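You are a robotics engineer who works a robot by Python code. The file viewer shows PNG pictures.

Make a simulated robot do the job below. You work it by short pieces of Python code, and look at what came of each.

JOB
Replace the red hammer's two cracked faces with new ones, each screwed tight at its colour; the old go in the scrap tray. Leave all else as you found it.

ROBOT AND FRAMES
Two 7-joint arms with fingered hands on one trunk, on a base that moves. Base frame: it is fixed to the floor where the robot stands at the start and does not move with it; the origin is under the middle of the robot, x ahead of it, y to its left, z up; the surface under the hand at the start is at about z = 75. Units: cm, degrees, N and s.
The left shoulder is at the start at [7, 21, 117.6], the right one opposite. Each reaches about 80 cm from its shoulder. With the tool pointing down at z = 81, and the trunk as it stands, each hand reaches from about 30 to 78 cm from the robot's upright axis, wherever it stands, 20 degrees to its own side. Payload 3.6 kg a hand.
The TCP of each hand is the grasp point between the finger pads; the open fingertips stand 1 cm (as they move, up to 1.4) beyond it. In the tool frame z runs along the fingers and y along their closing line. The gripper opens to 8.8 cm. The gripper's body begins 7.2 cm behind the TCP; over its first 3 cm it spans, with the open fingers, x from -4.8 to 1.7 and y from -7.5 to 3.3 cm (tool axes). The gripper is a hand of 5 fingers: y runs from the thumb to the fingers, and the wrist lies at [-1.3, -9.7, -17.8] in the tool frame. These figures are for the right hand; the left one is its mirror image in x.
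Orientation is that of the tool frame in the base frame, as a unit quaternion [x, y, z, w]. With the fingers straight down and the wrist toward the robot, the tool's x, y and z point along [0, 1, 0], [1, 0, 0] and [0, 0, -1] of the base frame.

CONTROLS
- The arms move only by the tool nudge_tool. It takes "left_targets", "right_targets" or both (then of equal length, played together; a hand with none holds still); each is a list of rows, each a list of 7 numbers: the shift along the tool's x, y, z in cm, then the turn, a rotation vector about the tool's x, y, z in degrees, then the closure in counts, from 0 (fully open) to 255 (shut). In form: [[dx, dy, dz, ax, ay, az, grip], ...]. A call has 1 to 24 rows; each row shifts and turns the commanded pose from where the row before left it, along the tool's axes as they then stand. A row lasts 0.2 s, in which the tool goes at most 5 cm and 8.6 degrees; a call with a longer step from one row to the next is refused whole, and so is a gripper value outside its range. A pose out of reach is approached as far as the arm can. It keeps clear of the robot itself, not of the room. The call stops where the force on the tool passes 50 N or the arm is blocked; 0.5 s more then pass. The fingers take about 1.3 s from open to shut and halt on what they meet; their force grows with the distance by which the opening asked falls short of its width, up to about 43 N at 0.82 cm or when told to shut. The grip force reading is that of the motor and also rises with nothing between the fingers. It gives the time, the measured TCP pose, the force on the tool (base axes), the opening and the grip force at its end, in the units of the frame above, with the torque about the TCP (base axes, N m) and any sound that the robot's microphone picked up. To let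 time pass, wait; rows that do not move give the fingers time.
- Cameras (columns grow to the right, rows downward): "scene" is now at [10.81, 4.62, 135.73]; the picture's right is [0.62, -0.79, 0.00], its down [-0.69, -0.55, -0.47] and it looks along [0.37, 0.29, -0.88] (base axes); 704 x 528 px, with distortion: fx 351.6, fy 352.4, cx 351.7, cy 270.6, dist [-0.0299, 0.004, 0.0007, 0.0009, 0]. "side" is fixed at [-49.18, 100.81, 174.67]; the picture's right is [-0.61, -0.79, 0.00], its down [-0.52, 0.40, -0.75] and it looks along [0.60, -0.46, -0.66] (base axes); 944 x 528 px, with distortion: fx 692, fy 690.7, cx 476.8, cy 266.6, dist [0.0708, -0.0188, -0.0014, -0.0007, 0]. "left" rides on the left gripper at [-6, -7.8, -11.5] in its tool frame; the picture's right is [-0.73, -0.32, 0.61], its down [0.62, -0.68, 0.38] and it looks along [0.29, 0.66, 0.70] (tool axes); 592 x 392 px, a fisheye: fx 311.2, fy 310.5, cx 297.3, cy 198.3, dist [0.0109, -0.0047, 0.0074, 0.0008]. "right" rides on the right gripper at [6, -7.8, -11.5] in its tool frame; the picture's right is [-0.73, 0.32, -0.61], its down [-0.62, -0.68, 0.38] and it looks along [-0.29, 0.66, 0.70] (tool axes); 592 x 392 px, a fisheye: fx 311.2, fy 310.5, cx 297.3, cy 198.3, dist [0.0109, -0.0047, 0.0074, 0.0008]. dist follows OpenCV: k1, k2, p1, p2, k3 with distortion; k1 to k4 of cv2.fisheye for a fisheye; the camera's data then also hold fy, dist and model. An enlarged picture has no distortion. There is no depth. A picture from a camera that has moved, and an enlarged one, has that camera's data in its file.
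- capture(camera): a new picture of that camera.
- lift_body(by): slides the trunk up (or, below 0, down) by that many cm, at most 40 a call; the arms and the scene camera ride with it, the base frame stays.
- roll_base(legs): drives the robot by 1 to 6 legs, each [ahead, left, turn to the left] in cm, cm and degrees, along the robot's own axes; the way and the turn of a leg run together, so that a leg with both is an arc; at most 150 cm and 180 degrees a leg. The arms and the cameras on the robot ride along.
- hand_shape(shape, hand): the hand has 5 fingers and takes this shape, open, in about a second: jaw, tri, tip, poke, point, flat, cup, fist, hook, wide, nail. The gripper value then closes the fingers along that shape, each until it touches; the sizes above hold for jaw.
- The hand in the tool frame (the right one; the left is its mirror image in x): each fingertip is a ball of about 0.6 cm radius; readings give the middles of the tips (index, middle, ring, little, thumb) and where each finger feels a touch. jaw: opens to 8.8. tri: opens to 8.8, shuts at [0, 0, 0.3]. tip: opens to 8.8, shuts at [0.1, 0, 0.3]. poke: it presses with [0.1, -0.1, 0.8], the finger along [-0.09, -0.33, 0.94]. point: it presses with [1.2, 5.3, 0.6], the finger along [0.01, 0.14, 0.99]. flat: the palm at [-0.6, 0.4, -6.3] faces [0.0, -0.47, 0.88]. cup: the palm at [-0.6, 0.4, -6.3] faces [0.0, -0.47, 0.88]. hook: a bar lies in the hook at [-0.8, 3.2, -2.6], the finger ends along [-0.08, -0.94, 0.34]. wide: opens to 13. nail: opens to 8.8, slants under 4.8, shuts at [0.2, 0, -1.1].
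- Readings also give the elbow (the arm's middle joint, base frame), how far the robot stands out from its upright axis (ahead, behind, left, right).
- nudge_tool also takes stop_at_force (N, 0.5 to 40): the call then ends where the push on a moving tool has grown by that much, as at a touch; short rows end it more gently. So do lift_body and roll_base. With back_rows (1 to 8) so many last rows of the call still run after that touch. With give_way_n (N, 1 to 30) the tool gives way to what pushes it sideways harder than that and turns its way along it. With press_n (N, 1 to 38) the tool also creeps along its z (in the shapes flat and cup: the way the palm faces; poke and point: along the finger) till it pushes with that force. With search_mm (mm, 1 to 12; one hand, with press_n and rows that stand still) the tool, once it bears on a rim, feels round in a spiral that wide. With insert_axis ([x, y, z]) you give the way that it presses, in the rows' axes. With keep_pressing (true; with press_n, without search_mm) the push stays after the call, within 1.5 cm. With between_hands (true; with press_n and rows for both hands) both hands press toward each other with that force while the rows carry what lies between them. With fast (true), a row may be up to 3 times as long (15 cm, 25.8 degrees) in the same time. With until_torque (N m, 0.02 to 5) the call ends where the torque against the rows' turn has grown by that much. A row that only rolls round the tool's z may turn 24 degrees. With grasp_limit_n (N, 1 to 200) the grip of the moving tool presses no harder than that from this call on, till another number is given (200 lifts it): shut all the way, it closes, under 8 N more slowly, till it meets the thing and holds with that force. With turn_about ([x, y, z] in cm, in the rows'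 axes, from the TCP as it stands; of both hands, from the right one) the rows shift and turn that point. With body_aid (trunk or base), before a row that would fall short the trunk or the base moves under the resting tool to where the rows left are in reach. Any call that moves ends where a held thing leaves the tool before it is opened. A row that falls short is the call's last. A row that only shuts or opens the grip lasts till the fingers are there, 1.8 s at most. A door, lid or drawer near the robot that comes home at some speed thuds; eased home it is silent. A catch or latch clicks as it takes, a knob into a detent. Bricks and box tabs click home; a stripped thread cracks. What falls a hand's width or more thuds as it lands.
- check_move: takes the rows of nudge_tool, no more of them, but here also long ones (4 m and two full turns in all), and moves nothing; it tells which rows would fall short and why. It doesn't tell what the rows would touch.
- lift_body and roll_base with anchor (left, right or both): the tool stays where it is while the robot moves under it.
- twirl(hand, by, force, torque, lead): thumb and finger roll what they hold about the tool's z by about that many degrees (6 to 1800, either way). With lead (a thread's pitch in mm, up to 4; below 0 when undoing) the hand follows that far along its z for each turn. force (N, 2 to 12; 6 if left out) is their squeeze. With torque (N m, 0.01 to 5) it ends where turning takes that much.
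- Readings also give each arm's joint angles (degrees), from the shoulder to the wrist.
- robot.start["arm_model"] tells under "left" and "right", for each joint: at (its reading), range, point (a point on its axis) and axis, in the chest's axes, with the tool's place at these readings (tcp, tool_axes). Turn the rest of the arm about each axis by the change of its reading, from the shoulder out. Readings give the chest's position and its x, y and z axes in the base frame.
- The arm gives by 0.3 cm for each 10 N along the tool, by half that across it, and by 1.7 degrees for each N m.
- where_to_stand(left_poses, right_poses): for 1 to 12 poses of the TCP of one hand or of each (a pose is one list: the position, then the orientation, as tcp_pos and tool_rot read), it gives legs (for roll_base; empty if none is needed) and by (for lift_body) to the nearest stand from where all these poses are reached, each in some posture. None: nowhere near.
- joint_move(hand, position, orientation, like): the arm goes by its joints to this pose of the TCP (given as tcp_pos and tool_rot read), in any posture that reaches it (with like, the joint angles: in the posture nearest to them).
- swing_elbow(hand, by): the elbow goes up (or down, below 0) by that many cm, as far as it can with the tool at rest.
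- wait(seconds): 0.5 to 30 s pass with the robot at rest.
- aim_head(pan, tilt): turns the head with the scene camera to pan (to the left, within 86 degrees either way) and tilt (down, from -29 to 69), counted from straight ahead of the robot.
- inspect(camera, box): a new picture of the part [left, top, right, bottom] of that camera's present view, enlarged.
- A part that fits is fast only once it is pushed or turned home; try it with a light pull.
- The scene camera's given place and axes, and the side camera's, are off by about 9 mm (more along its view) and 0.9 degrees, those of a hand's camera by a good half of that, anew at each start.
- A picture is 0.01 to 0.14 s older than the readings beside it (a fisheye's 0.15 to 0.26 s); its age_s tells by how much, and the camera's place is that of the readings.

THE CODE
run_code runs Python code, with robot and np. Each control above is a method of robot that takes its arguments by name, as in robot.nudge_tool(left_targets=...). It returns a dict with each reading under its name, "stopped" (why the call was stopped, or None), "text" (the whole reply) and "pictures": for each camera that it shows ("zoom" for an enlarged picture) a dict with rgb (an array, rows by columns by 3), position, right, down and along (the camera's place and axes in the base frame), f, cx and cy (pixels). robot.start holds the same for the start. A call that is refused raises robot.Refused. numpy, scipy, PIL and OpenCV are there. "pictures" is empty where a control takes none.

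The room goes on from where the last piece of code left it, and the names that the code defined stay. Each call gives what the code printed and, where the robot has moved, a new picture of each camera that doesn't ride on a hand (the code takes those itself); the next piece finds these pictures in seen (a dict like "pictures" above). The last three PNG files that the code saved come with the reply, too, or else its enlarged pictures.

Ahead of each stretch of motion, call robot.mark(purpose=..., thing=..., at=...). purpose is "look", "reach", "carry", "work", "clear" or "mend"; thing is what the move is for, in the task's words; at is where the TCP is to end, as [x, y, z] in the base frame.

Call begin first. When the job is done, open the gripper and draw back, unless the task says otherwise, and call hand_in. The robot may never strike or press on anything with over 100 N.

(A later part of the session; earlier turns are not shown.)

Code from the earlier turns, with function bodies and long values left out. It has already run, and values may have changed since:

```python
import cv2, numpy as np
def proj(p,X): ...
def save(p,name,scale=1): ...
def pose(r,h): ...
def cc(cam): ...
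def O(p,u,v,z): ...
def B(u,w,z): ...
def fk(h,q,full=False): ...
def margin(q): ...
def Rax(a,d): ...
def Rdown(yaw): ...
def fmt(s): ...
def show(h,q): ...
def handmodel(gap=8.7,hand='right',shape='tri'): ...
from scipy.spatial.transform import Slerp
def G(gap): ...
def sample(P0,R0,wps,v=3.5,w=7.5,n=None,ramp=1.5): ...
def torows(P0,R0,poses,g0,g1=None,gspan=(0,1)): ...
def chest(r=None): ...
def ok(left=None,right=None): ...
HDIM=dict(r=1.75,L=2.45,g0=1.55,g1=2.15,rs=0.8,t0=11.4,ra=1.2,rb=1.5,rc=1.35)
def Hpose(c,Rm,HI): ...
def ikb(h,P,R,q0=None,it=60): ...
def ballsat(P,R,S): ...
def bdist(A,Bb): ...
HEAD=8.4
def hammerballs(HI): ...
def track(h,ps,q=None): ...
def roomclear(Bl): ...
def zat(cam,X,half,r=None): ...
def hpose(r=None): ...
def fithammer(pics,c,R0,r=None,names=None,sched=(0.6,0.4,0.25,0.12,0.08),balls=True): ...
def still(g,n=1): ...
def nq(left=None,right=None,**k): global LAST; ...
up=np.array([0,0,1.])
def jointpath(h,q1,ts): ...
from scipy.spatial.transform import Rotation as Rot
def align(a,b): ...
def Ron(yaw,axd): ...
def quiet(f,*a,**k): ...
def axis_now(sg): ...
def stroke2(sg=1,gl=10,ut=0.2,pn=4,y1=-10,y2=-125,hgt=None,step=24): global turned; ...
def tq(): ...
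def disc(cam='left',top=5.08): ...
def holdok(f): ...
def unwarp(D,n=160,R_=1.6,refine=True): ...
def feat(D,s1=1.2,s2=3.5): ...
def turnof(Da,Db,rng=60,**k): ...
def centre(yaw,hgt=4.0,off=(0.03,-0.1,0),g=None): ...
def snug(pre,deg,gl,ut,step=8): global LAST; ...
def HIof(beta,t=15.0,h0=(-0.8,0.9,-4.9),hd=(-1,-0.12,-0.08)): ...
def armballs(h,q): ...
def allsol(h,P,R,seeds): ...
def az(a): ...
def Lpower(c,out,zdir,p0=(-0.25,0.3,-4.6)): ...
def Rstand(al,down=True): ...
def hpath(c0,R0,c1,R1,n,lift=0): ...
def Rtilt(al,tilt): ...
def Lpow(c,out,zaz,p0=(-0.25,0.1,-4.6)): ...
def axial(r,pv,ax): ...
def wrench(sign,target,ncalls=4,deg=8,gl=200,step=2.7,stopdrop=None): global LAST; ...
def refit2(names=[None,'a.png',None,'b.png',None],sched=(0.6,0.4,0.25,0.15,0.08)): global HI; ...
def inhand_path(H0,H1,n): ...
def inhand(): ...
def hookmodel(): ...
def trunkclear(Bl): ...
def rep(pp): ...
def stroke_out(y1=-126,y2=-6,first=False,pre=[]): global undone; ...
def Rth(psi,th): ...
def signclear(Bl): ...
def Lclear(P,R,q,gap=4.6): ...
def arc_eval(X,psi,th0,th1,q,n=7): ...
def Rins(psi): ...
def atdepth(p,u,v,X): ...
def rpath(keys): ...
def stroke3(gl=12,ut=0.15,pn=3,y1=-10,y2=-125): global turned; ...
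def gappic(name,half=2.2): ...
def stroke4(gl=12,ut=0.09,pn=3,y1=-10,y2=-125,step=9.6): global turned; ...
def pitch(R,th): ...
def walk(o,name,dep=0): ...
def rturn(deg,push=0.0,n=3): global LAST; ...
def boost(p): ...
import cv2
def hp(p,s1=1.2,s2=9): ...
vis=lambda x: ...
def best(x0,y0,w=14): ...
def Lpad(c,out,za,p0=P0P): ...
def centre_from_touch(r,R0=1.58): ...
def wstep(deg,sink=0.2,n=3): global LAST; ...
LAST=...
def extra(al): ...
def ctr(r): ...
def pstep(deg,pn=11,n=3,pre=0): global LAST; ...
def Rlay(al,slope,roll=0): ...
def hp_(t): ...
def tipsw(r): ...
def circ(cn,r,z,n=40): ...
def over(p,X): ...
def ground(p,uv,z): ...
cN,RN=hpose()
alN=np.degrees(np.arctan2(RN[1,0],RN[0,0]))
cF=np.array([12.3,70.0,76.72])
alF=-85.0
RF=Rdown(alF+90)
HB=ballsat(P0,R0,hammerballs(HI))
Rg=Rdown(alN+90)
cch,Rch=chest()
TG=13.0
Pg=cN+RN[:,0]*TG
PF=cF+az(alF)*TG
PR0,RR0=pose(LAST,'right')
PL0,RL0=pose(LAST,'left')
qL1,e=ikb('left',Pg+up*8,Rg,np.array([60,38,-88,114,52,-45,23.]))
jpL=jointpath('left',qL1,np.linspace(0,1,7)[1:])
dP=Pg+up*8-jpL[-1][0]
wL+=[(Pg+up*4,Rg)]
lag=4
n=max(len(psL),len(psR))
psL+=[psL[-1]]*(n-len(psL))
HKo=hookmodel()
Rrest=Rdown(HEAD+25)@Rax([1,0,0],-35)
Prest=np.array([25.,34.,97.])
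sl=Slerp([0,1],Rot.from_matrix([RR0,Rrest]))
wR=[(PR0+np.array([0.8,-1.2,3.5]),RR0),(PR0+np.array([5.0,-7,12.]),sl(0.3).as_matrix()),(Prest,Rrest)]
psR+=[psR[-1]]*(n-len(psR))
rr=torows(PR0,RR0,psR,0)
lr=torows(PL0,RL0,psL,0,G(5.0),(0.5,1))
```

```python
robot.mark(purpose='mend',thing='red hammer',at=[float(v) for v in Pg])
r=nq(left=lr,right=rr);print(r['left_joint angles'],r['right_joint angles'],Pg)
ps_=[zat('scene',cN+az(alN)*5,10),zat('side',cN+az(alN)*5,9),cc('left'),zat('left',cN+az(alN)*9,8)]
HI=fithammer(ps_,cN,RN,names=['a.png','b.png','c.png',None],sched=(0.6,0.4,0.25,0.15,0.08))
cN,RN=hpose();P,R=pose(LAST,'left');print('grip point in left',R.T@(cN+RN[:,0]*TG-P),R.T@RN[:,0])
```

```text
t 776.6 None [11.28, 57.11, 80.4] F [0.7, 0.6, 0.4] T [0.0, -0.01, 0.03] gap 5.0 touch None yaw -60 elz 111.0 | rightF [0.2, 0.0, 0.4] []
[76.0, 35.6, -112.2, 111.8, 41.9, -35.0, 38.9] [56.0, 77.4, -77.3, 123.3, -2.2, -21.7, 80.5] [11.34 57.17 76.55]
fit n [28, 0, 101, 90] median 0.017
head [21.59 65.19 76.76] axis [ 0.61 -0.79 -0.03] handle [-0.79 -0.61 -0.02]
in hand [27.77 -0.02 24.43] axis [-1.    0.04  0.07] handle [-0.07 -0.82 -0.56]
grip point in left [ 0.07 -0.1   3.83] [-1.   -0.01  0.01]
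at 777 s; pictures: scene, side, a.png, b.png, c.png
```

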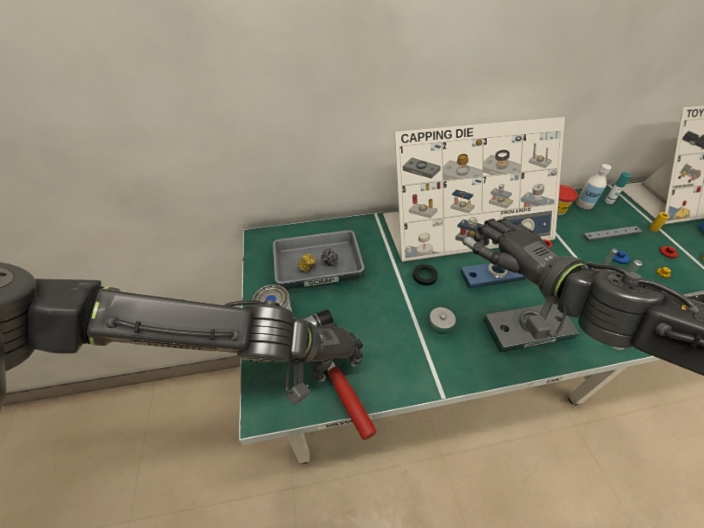

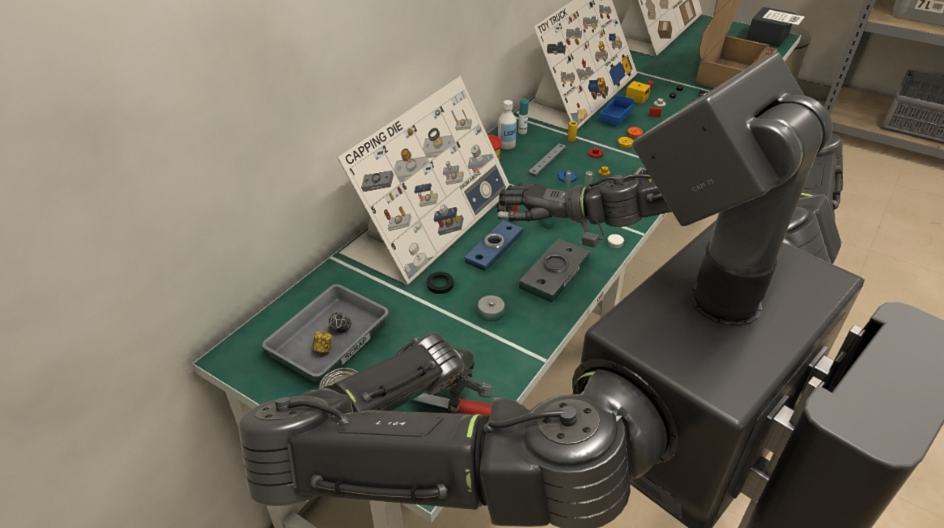

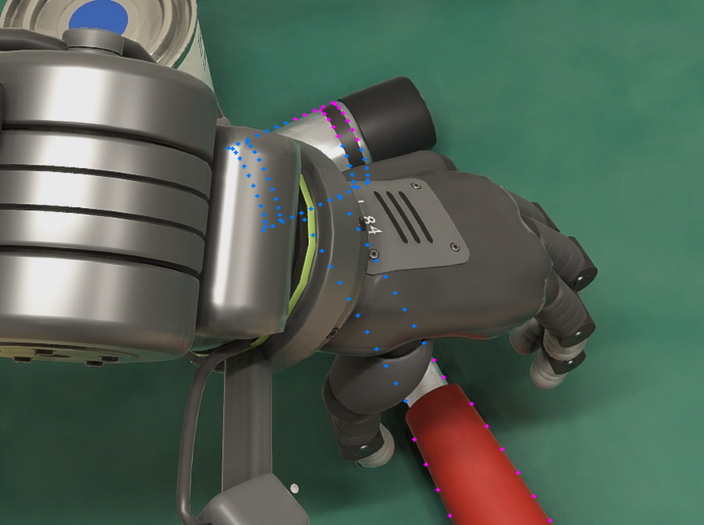

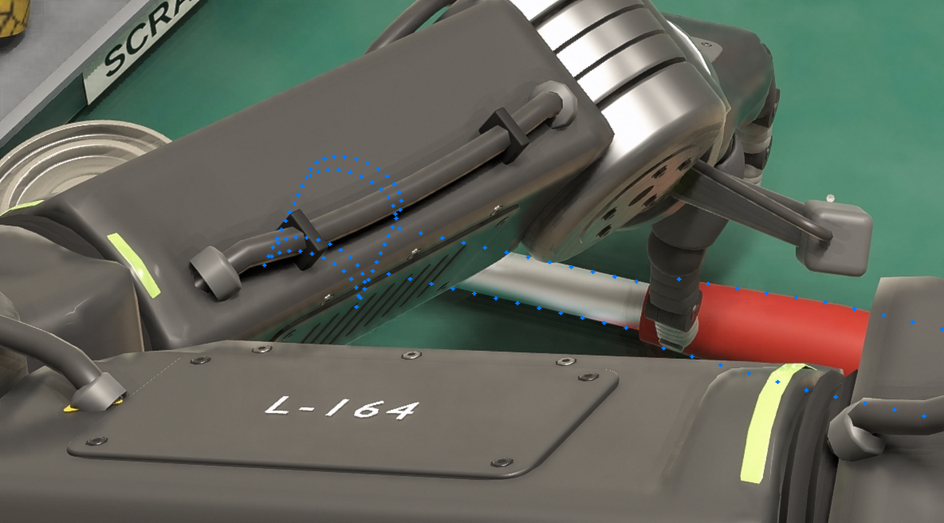

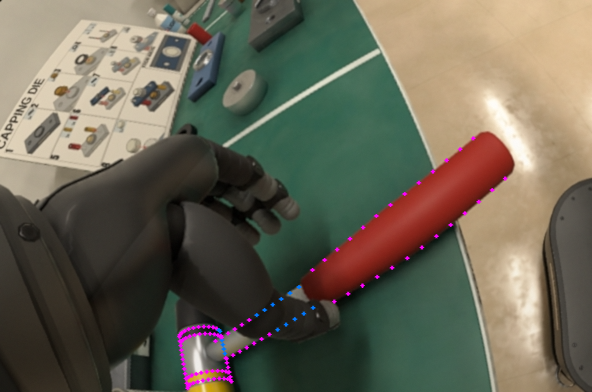

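```python
rows=[[0.03,-0.05,1.2,0,0,0,G(5)],[0.03,-0.05,1.4,0,0,0,G(4.5)],[0,0,0.9,0,0,0,G(4)],[0,0,0.35,0,0,0,G(4)]]
if ok(left=rows):
    r=nq(left=rows)
    if np.linalg.norm(r['left_force'])<4:
        r=nq(left=still(255),grasp_limit_n=20);print(r['left_fingertips'],r['left_finger_force'])
    ps_=[zat('scene',cN+az(alN)*5,10),cc('left'),zat('left',cN+az(alN)*14,8)]
    HI=fithammer(ps_,cN,RN,names=['a.png','c.png',None],sched=(0.6,0.4,0.25,0.15,0.08))
    cN,RN=hpose();P,R=pose(LAST,'left');print('grip point in left',R.T@(cN+RN[:,0]*TG-P),R.T@RN[:,0])
```

```text
t 777.9 None [11.2, 57.08, 76.75] F [-0.2, -0.1, -0.2] T [0.0, 0.02, -0.01] gap 3.97 touch None yaw -60 elz 108.05 | rightF [0.0, 1.2, -0.6] []
t 779.8 None [11.2, 57.1, 76.7] F [-0.2, 0.6, -0.6] T [-0.04, -0.04, 0.0] gap 1.72 touch [[-0.47, 1.07, 0.31], [0.86, 1.12, 0.19], [2.1, 0.97, 0.04], None, [-0.03, -1.29, 0.1]] yaw -61 elz 108.05 | rightF [0.3, -0.2, -0.9] []
[[-0.51, 1.53, 0.39], [0.92, 1.49, 0.26], [2.3, 1.21, 0.09], [3.47, 1.08, -1.06], [0.08, -1.6, 0.22]] 14.2
fit n [41, 91, 89] median 0.015
head [21.71 65.27 76.5 ] axis [ 0.6  -0.8  -0.02] handle [-0.8  -0.6  -0.01]
in hand [27.77 -0.09 24.75] axis [-1.    0.03  0.05] handle [-0.06 -0.82 -0.57]
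grip point in left [ 0.31 -0.26  0.28] [-1.   -0.02 -0.  ]
at 780 s; pictures: scene, side, a.png, c.png
```

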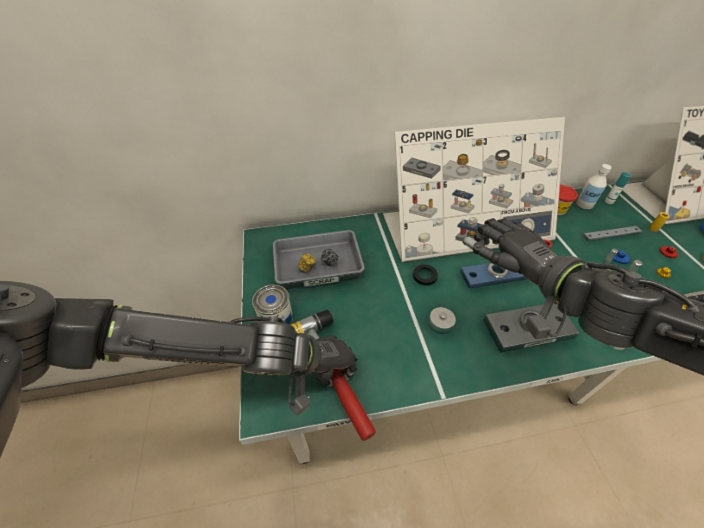

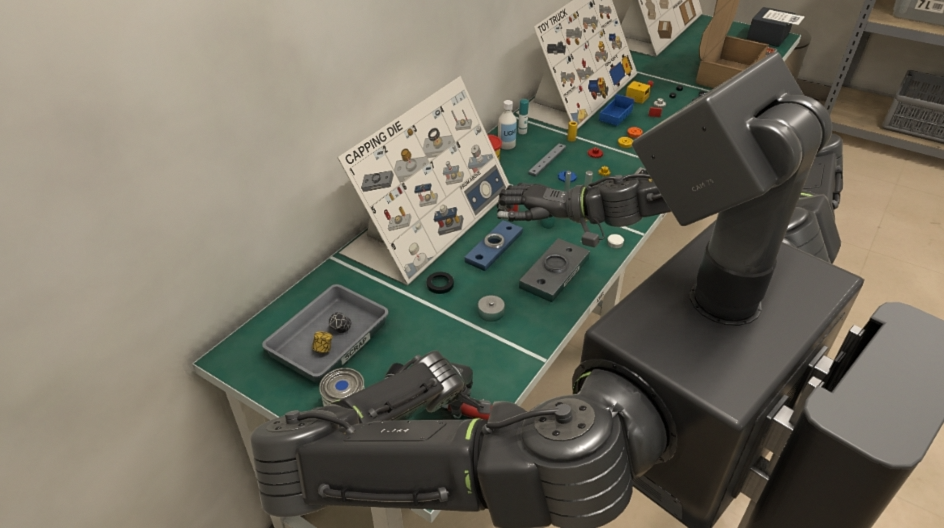

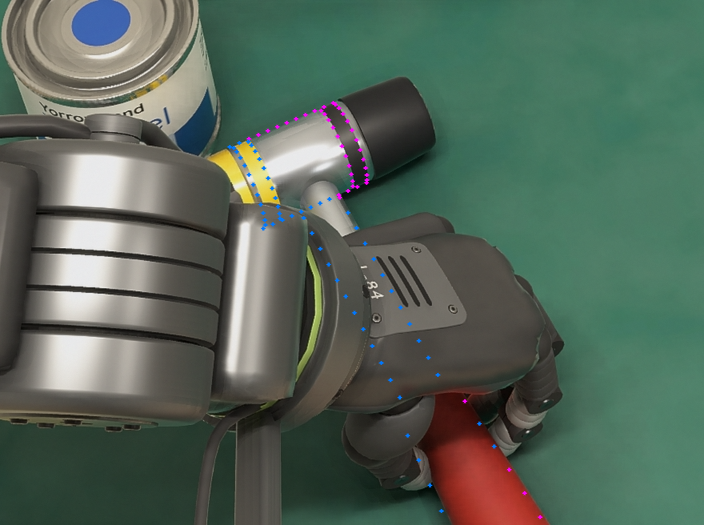

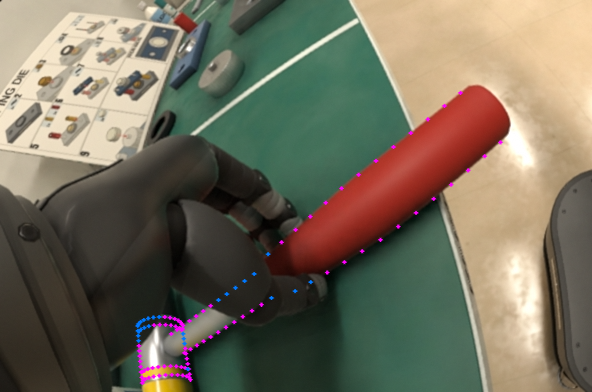

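```python
P0,R0=pose(LAST,'left');cN=np.array([21.62,65.2,76.72]);RNf=Rlay(-142.7,-1)
HL=(R0.T@(cN-P0),R0.T@RNf)
def Lh(cc_,al): return Hpose(cc_,Rlay(al,-1),HL)
def viaG(g,al,dz): return Lh(np.array([*(np.array(g)-az(al)[:2]*TG),76.72+dz]),al)
g0=(cN+az(-142.7)*TG)[:2];gF=(cF+az(alF)*TG)[:2]
wps=[viaG(g0+az(-142.7)[:2]*0.7,-142.7,0.6),viaG(g0+[-1.2,-1.6],-133,0.7),viaG(g0+[-0.5,-2.0],-114,0.7),viaG(gF+[-0.8,-1.3],-95,0.7),viaG(gF,alF,0.45),viaG(gF,alF,0.0)]
ps=sample(P0,R0,wps,v=0.8,w=5.0);M=[]
for (P,R),(q,e) in zip(ps,track('left',ps)):
    al=np.vstack([ballsat(P,R,handmodel(2,'left','jaw')),armballs('left',q)]);hb=ballsat(P,R,hammerballs(HL))
    print(fmt(P),show('left',q)[:52],np.round(roomclear(al)[[0,1,3]],1),'hammer-can %.1f'%roomclear(hb)[1],round(e,2));M.append([margin(q),roomclear(hb)[1]])
M=np.array(M).min(0)
lr=torows(P0,R0,ps,255)
if M[0]>5 and M[1]>0.3 and ok(left=lr):
    robot.mark(purpose='carry',thing='red hammer',at=[float(v) for v in ps[-1][0]])
    r=nq(left=lr);print(r['left_joint angles'],r['left_fingertips'])
    P,R=pose(LAST,'left');cg,Rg_=P+R@HL[0],R@HL[1]
    ps_=[zat('scene',cg+az(-85)*3,11),zat('side',cg,9),cc('left'),zat('left',cg+az(-85)*15,8)]
    HI=fithammer(ps_,cg,Rg_,names=['a.png','b.png','c.png',None],sched=(0.8,0.6,0.4,0.25,0.15,0.08))
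```

```text
11    57    77 [   69    35  -110   107    39   -33    37] m 37 el  [ 1.  11.9 18.3] hammer-can 0.5 0.0
   11    57    77 [   68    35  -108   109    38   -35    36] m 35 el  [ 1.4 12.5 18.9] hammer-can 1.1 0.0
   10    56    77 [   64    35  -104   110    34   -40    40] m 34 el  [ 1.5 13.3 19.4] hammer-can 2.0 0.0
   10    56    77 [   61    35  -101   111    30   -45    45] m 33 el  [ 1.5 13.7 19.6] hammer-can 2.7 0.0
   10    55    77 [   58    34   -98   112    26   -49    50] m 32 el  [ 1.5 13.8 19.6] hammer-can 3.0 0.0
   10    55    77 [   56    34   -96   112    23   -53    54] m 28 el  [ 1.5 13.6 19.5] hammer-can 3.0 0.0
   10    55    77 [   54    33   -95   112    21   -57    58] m 24 el  [ 1.5 13.3 19.3] hammer-can 2.8 0.0
   11    55    77 [   53    32   -94   112    19   -61    62] m 20 el  [ 1.5 13.  19.1] hammer-can 2.5 0.0
   11    55    77 [   52    31   -93   112    17   -64    66] m 17 el  [ 1.5 12.7 18.9] hammer-can 2.1 0.0
   12    55    77 [   52    29   -93   111    16   -67    71] m 14 el  [ 1.5 12.3 18.6] hammer-can 1.8 0.0
   12    55    77 [   53    28   -94   110    16   -70    75] m 11 el  [ 1.5 11.8 18.2] hammer-can 1.5 0.0
   13    55    77 [   54    27   -95   109    16   -73    80] m  8 el  [ 1.5 11.3 17.8] hammer-can 1.4 0.0
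   13    56    77 [   56    26   -96   108    16   -75    85] m  6 el  [ 1.5 10.7 17.5] hammer-can 1.5 0.0
   13    56    77 [   58    25   -99   107    17   -77    91] m  4 el  [ 1.4 10.  17.1] hammer-can 1.6 0.0
   14    57    77 [   61    24  -102   107    18   -77    96] m  4 el  [ 1.   9.5 16.9] hammer-can 1.8 0.0
   14    57    77 [   63    23  -106   106    20   -76    98] m  5 el  [ 0.8  9.5 16.9] hammer-can 1.8 0.0
at 780 s; pictures: none, as the robot has not moved
```

```python
alF=-89.0;cF=np.array([12.3,70.0,76.72]);gF=(cF+az(alF)*TG)[:2]
wps=[viaG(g0+az(-142.7)[:2]*0.7,-142.7,0.6),viaG(g0+[-1.2,-1.6],-133,0.7),viaG(g0+[-0.6,-2.0],-115,0.7),viaG(gF+[-0.7,-1.2],-98,0.7),viaG(gF,alF,0.45),viaG(gF,alF,0.0)]
ps=sample(P0,R0,wps,v=0.8,w=5.0);M=[]
for (P,R),(q,e) in zip(ps,track('left',ps)):
    hb=ballsat(P,R,hammerballs(HL));M.append([margin(q),roomclear(hb)[1]])
M=np.array(M).min(0);print(M)
lr=torows(P0,R0,ps,255)
if M[0]>4 and M[1]>0.3 and ok(left=lr):
    robot.mark(purpose='carry',thing='red hammer',at=[float(v) for v in ps[-1][0]])
    r=nq(left=lr);print(r['left_joint angles'],r['left_fingertips'])
    P,R=pose(LAST,'left');cg,Rg_=P+R@HL[0],R@HL[1]
    ps_=[zat('scene',cg+az(-85)*3,11),zat('side',cg,9),cc('left'),zat('left',cg+az(-85)*15,8)]
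    HI=fithammer(ps_,cg,Rg_,names=['a.png','b.png','c.png',None],sched=(0.8,0.6,0.4,0.25,0.15,0.08))
```

```text
[4.8  0.51]
t 784.0 None [12.72, 56.74, 76.48] F [-0.4, -1.6, -0.5] T [0.05, -0.04, -0.08] gap 1.65 touch [[-0.55, 1.04, 0.29], [0.91, 1.08, 0.2], [2.17, 0.86, -0.05], None, [-0.08, -1.29, 0.16]] yaw -7 elz 100.18 | rightF [-0.4, -0.1, -0.7] []
[52.9, 26.6, -94.2, 108.4, 14.4, -77.0, 85.8] [[-0.55, 1.41, 0.25], [1.04, 1.51, 0.28], [2.3, 1.21, 0.09], [3.47, 1.08, -1.06], [0.08, -1.6, 0.22]]
fit n [0, 0, 77, 67] median 0.033
head [14.68 74.47 73.64] axis [ 1.   -0.09  0.02] handle [-0.1  -0.99  0.14]
in hand [39.37 -2.33 26.65] axis [-0.63  0.65  0.43] handle [-0.77 -0.43 -0.47]
at 784 s; pictures: scene, side, a.png, b.png, c.png
```

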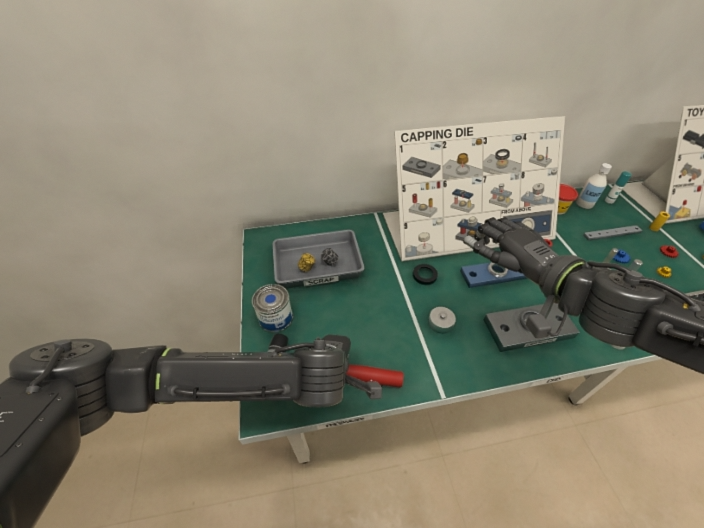

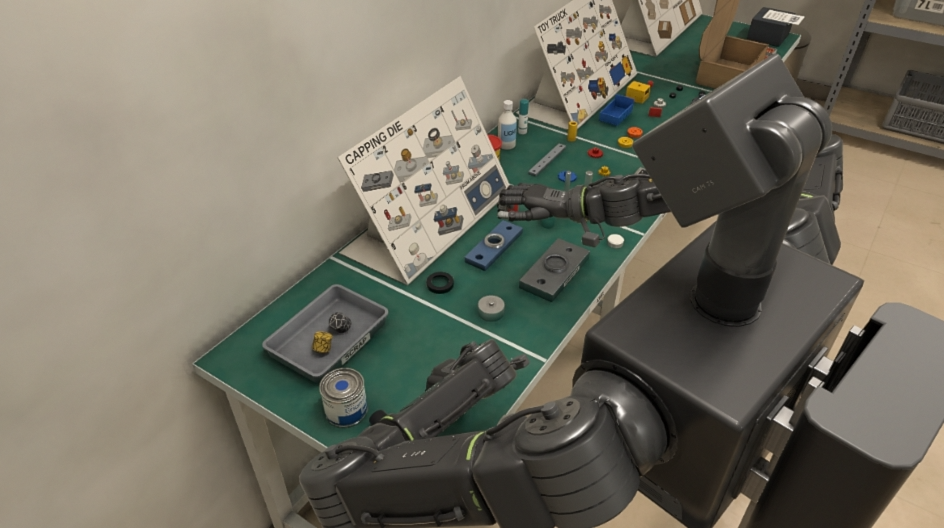

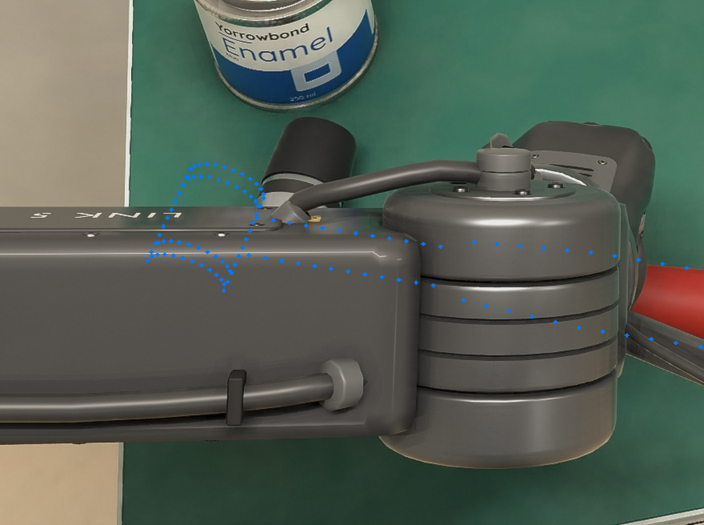

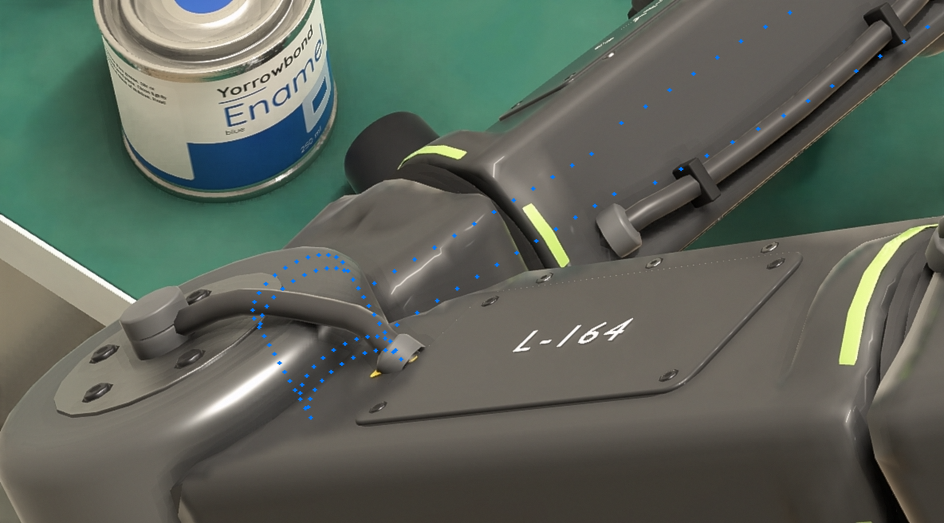

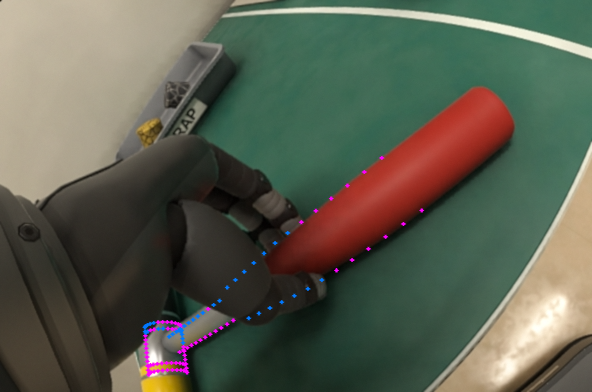

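```python
P0,R0=pose(LAST,'left')
Rend=Rdown(HEAD-35)@Rax([1,0,0],-25);Pend=np.array([18.,80.,97.])
sl=Slerp([0,1],Rot.from_matrix([R0,Rend]))
wps=[(P0+up*4,R0),(P0+np.array([1.5,3.5,12]),sl(0.35).as_matrix()),(Pend,Rend)]
ps=sample(P0,R0,wps,v=3.0);M=[]
PR,RR=pose(LAST,'right');RO=np.vstack([ballsat(PR,RR,hookmodel()),armballs('right',LAST['right_joint angles'])])
for (P,R),(q,e) in zip(ps,track('left',ps)):
    al=np.vstack([ballsat(P,R,handmodel(8,'left','jaw')),armballs('left',q)])
    print(fmt(P),show('left',q)[:52],np.round(roomclear(al)[[0,1,3]],1),round(bdist(al,RO),1),round(e,2));M.append([margin(q),roomclear(al)[1],-e])
M=np.array(M).min(0)
lr=still(G(4.5))+torows(P0,R0,ps,G(4.5),0,(0.1,0.5))
if M[0]>2 and M[1]>3 and M[2]>-0.2 and ok(left=lr):
    robot.mark(purpose='clear',thing='red hammer',at=[float(v) for v in Pend])
    r=nq(left=lr);print(r['left_joint angles'])
    ps_=[zat('scene',cF+az(-87)*8,13),zat('side',cF+az(-87)*6,11)]
    HI=fithammer(ps_,cF,Rlay(-89,-1),names=['a.png','b.png'],sched=(0.8,0.6,0.4,0.25,0.15,0.08))
```

```text
13    57    77 [   57    27   -97   109    17   -77    88] m  4 el  [ 1.5  9.4 16. ] 19.5 0.0
   13    57    80 [   64    27  -101   113    22   -78    92] m  3 el  [ 4.3  9.4 16.2] 18.1 0.0
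   13    57    83 [   72    28  -105   117    25   -77    95] m  4 el  [ 7.1  9.3 16.5] 17.8 0.0
   13    58    86 [   78    31  -109   121    25   -73    96] m  8 el  [ 9.4  9.4 16.6] 19.1 0.0
   14    60    88 [   82    36  -110   125    23   -69    93] m 12 el  [11.4  9.8 16.9] 21.1 0.0
   15    62    90 [   84    42  -110   127    21   -64    90] m 17 el  [13.2 10.1 17.3] 23.0 0.0
   15    64    92 [   85    48  -109   129    20   -58    85] m 15 el  [14.7 10.8 17.9] 24.3 0.0
   16    66    93 [   86    54  -108   130    21   -51    80] m 14 el  [16.1 11.7 18.5] 26.0 0.0
   16    68    94 [   86    60  -107   129    22   -44    74] m 15 el  [17.2 12.9 19.1] 27.8 0.0
   17    71    95 [   87    66  -106   128    25   -36    68] m 16 el  [18.1 13.  19.5] 29.9 0.0
   17    74    96 [   88    70  -106   125    30   -29    60] m 19 el  [18.7 13.5 20. ] 32.2 0.0
   17    76    97 [   90    74  -108   122    37   -21    50] m 22 el  [19.1 14.1 20.6] 34.7 0.0
   18    79    97 [   94    76  -112   118    50   -14    35] m 26 el  [23.  14.8 21.2] 37.3 0.0
   18    80    97 [   95    77  -113   117    58   -12    27] m 27 el  [23.1 15.1 21.4] 38.2 0.0
t 789.2 None [18.02, 80.05, 97.18] F [-0.3, 0.6, 0.5] T [-0.02, -0.03, -0.02] gap 8.3 touch None yaw -35 elz 117.81 | rightF [0.2, -0.2, 1.0] []
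[97.8, 76.7, -115.8, 117.7, 54.0, -12.5, 31.5]
fit n [116, 114] median 0.013
head [12.88 69.96 76.7 ] axis [ 1.   -0.02 -0.02] handle [-0.02 -1.    0.  ]
in hand [36.59 -3.82 21.94] axis [-0.57  0.66  0.49] handle [-0.82 -0.46 -0.33]
at 789 s; pictures: scene, side, a.png, b.png
```

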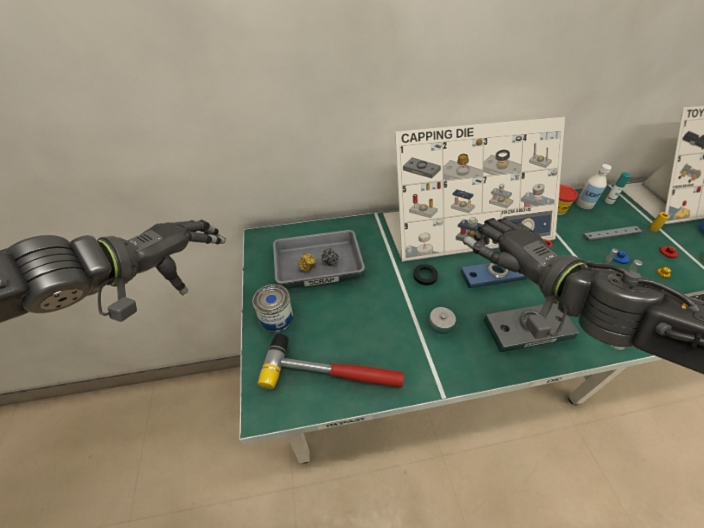

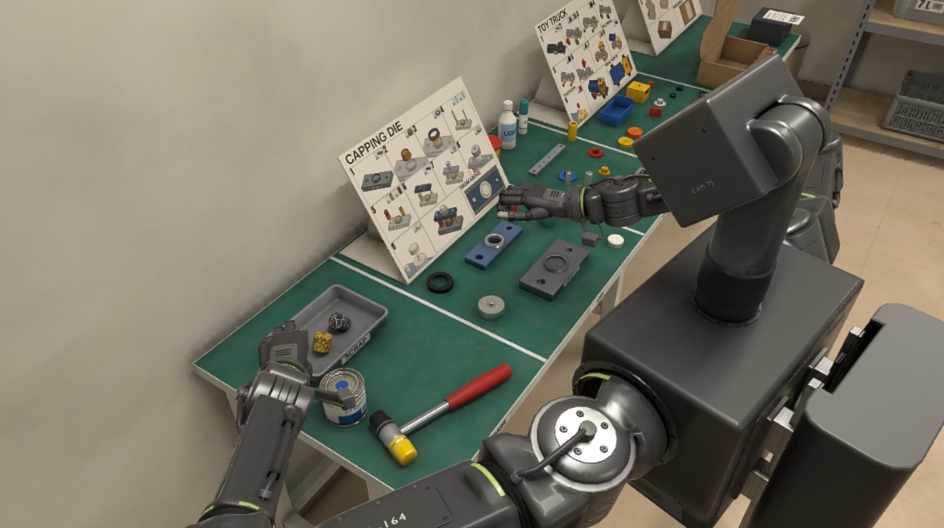

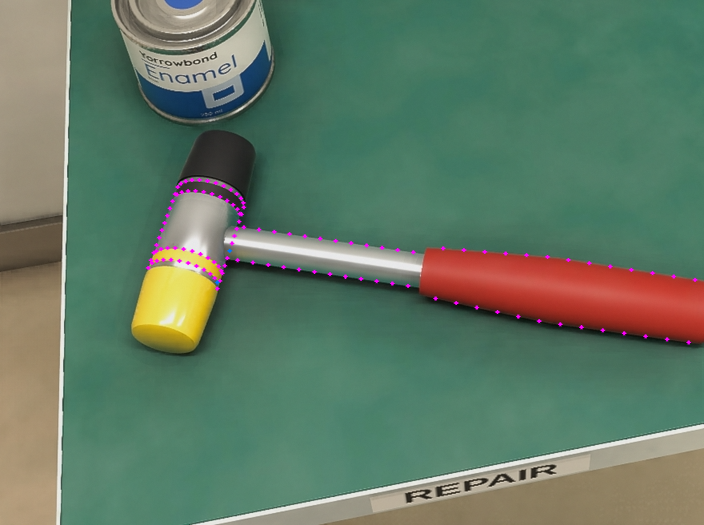

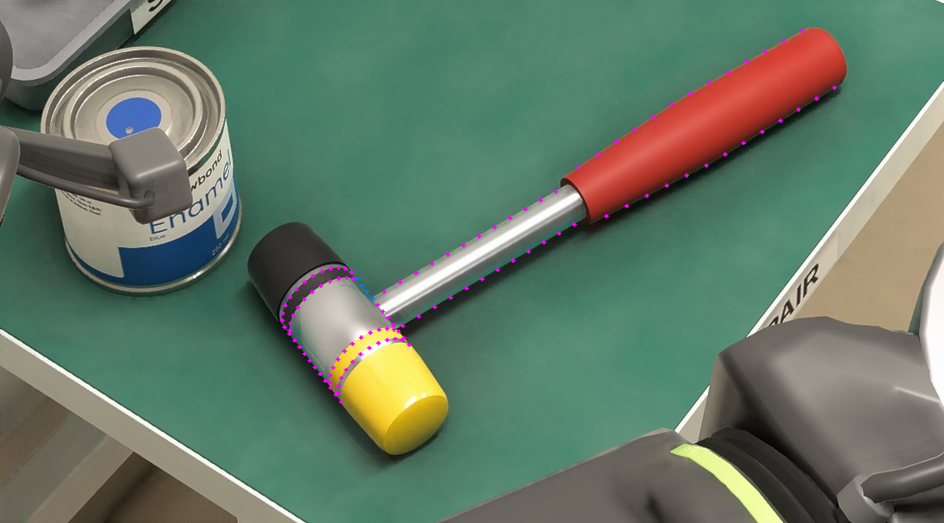

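```python
s0=robot.start['pictures']['side']['rgb'];s1=cc('side')['rgb']
box=(slice(60,528),slice(180,760))
save(np.hstack([s0[box],s1[box]]),'a.png',1.3)
def shift(x0,y0,w,h,m=14):
    t=s0[y0-h:y0+h,x0-w:x0+w];S=s1[y0-h-m:y0+h+m,x0-w-m:x0+w+m]
    t=cv2.resize(t,None,fx=4,fy=4,interpolation=cv2.INTER_CUBIC);S=cv2.resize(S,None,fx=4,fy=4,interpolation=cv2.INTER_CUBIC)
    r_=cv2.matchTemplate(S,t,cv2.TM_CCOEFF_NORMED);j,i=np.unravel_index(r_.argmax(),r_.shape);return (i/4-m,j/4-m,round(float(r_.max()),2))
for nm,a in {'can base':(347,417,22,12),'can top':(346,380,20,10),'tray corner':(372,312,18,14),'knob':(491,307,17,15),'ring':(440,283,16,13),'blue plate':(490,246,24,18),'grey plate':(545,275,24,22),'white cap':(616,241,11,9),'sign':(400,200,40,40)}.items(): print(nm,shift(*a))
cN,RN=hpose()
A1=zat('scene',cN,5)['rgb'];A2=zat('scene',B(19,39,76),9)['rgb'];save(np.hstack([A1[:520],A2[:520]]),'b.png')
save(zat('left',cN,7),'c.png')
print(LAST['left_finger_gap'],LAST['right_finger_gap'],LAST['left_tcp_pos'],LAST['right_tcp_pos'],LAST.get('left_touch'),LAST.get('right_touch'))
```

```text
can base (np.float64(-1.25), np.float64(-1.5), 0.83)
can top (np.float64(-1.5), np.float64(-1.5), 0.8)
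tray corner (np.float64(-4.0), np.float64(4.0), 0.56)
knob (np.float64(4.5), np.float64(-1.0), 0.57)
ring (np.float64(0.25), np.float64(13.5), 0.5)
blue plate (np.float64(0.0), np.float64(0.0), 0.99)
grey plate (np.float64(0.0), np.float64(0.0), 0.93)
white cap (np.float64(-3.5), np.float64(2.0), 0.28)
sign (np.float64(0.0), np.float64(0.0), 1.0)
8.3 3.97 [18.02, 80.05, 97.18] [25.17, 34.21, 96.85] None None
at 789 s; pictures: a.png, b.png, c.png
```

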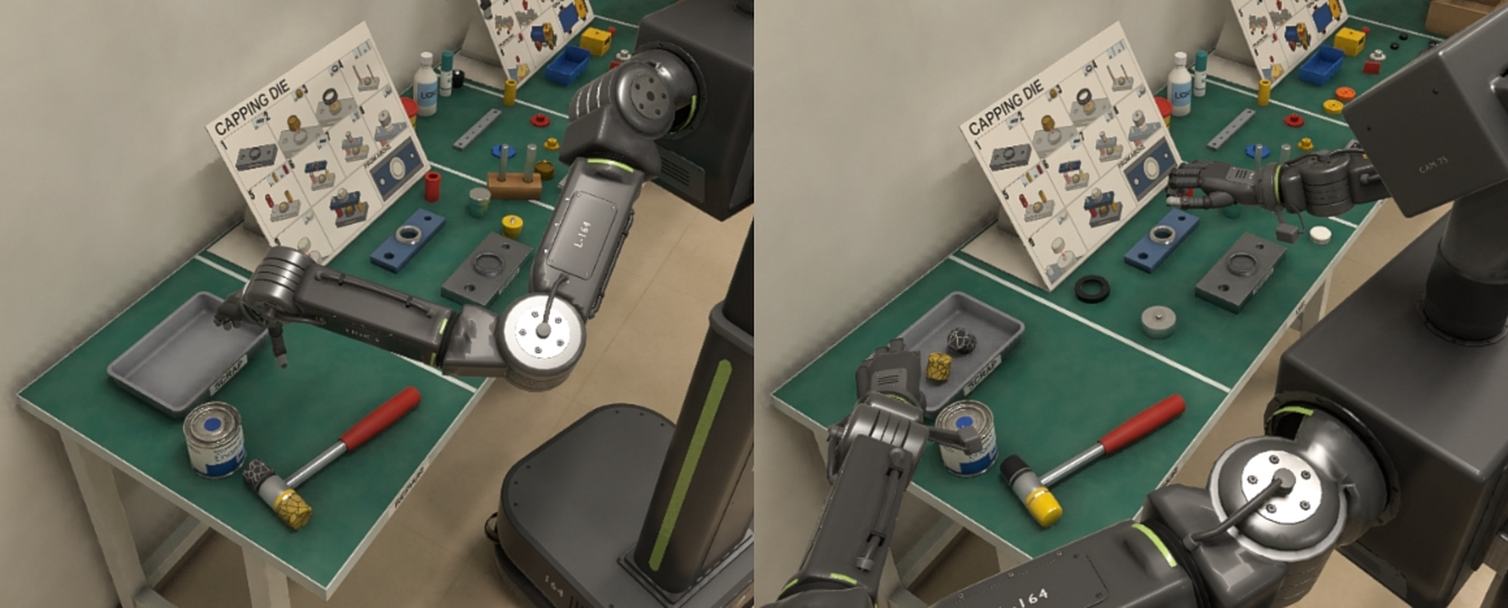

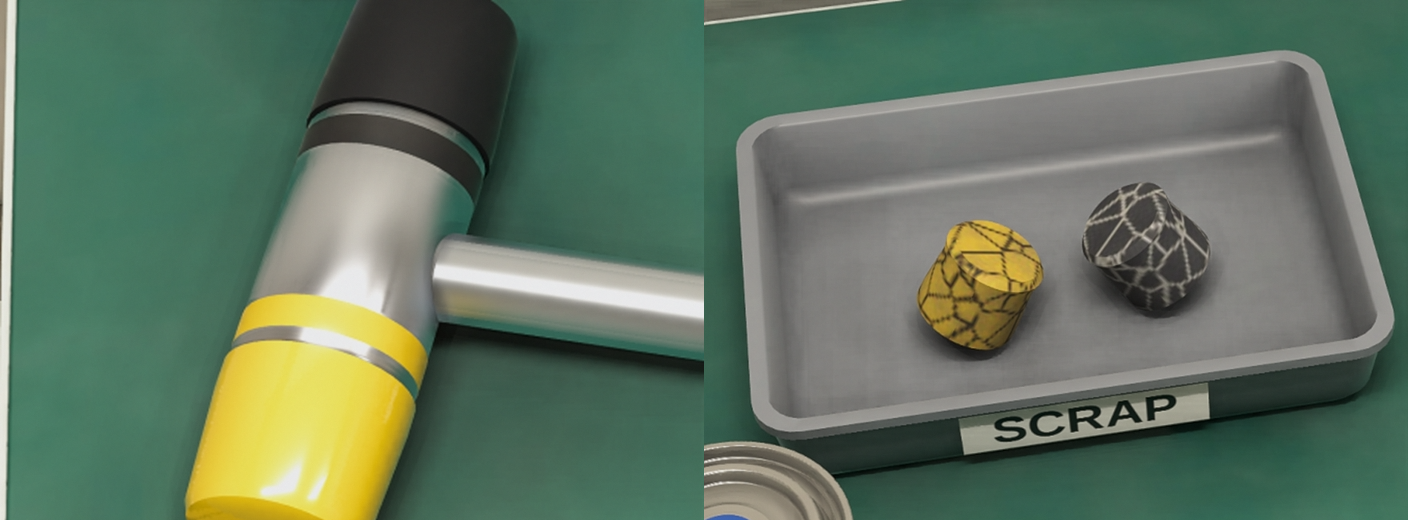

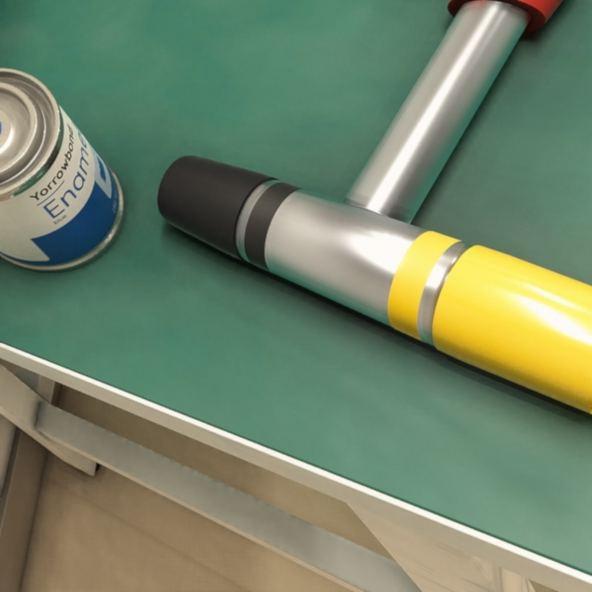

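```python
p0=dict(robot.start['pictures']['scene']);p0['cam']='scene';pS=cc('side')
pts={'knob':O(pS,491,303,77),'ring':O(pS,440,282,75.7),'cap':O(pS,616,239,76),'trayR':O(pS,388,311,78.4),'trayF':O(pS,336,285,78.4)}
im=p0['rgb'].copy()
for k,X in pts.items():
    u,v=proj(p0,np.array([X]))[0];print(k,np.round(X,1),round(u),round(v))
    if 0<u<im.shape[1] and 0<v<im.shape[0]: cv2.circle(im,(int(u),int(v)),4,(255,0,255),1)
save(im,'a.png',1.6)
```

```text
knob [27.7 37.1 77. ] 274 263
ring [40.3 40.8 75.7] 304 215
cap [27.5  1.  76. ] 431 385
trayR [37.2 55.4 78.4] 242 183
trayF [50.  59.8 78.4] 270 141
at 789 s; pictures: a.png
```

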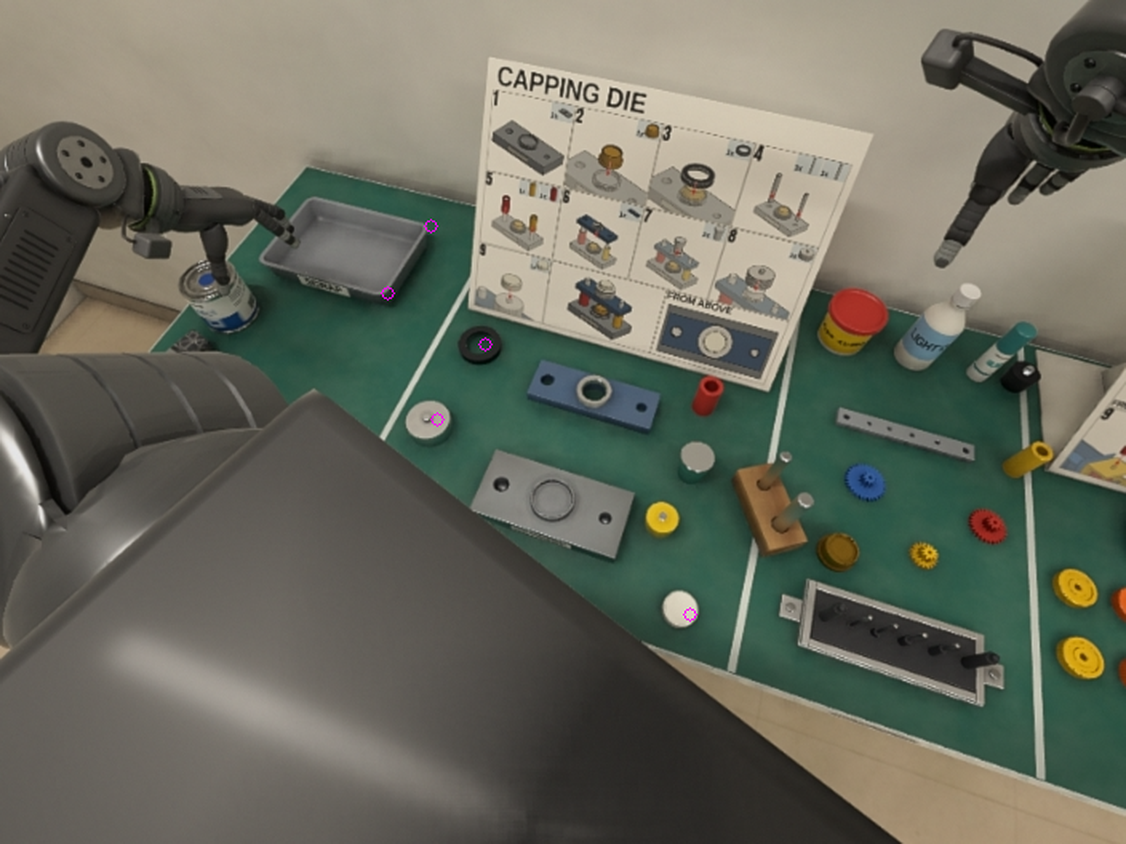

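Request:
hand_in()

```text
Handed in.
```

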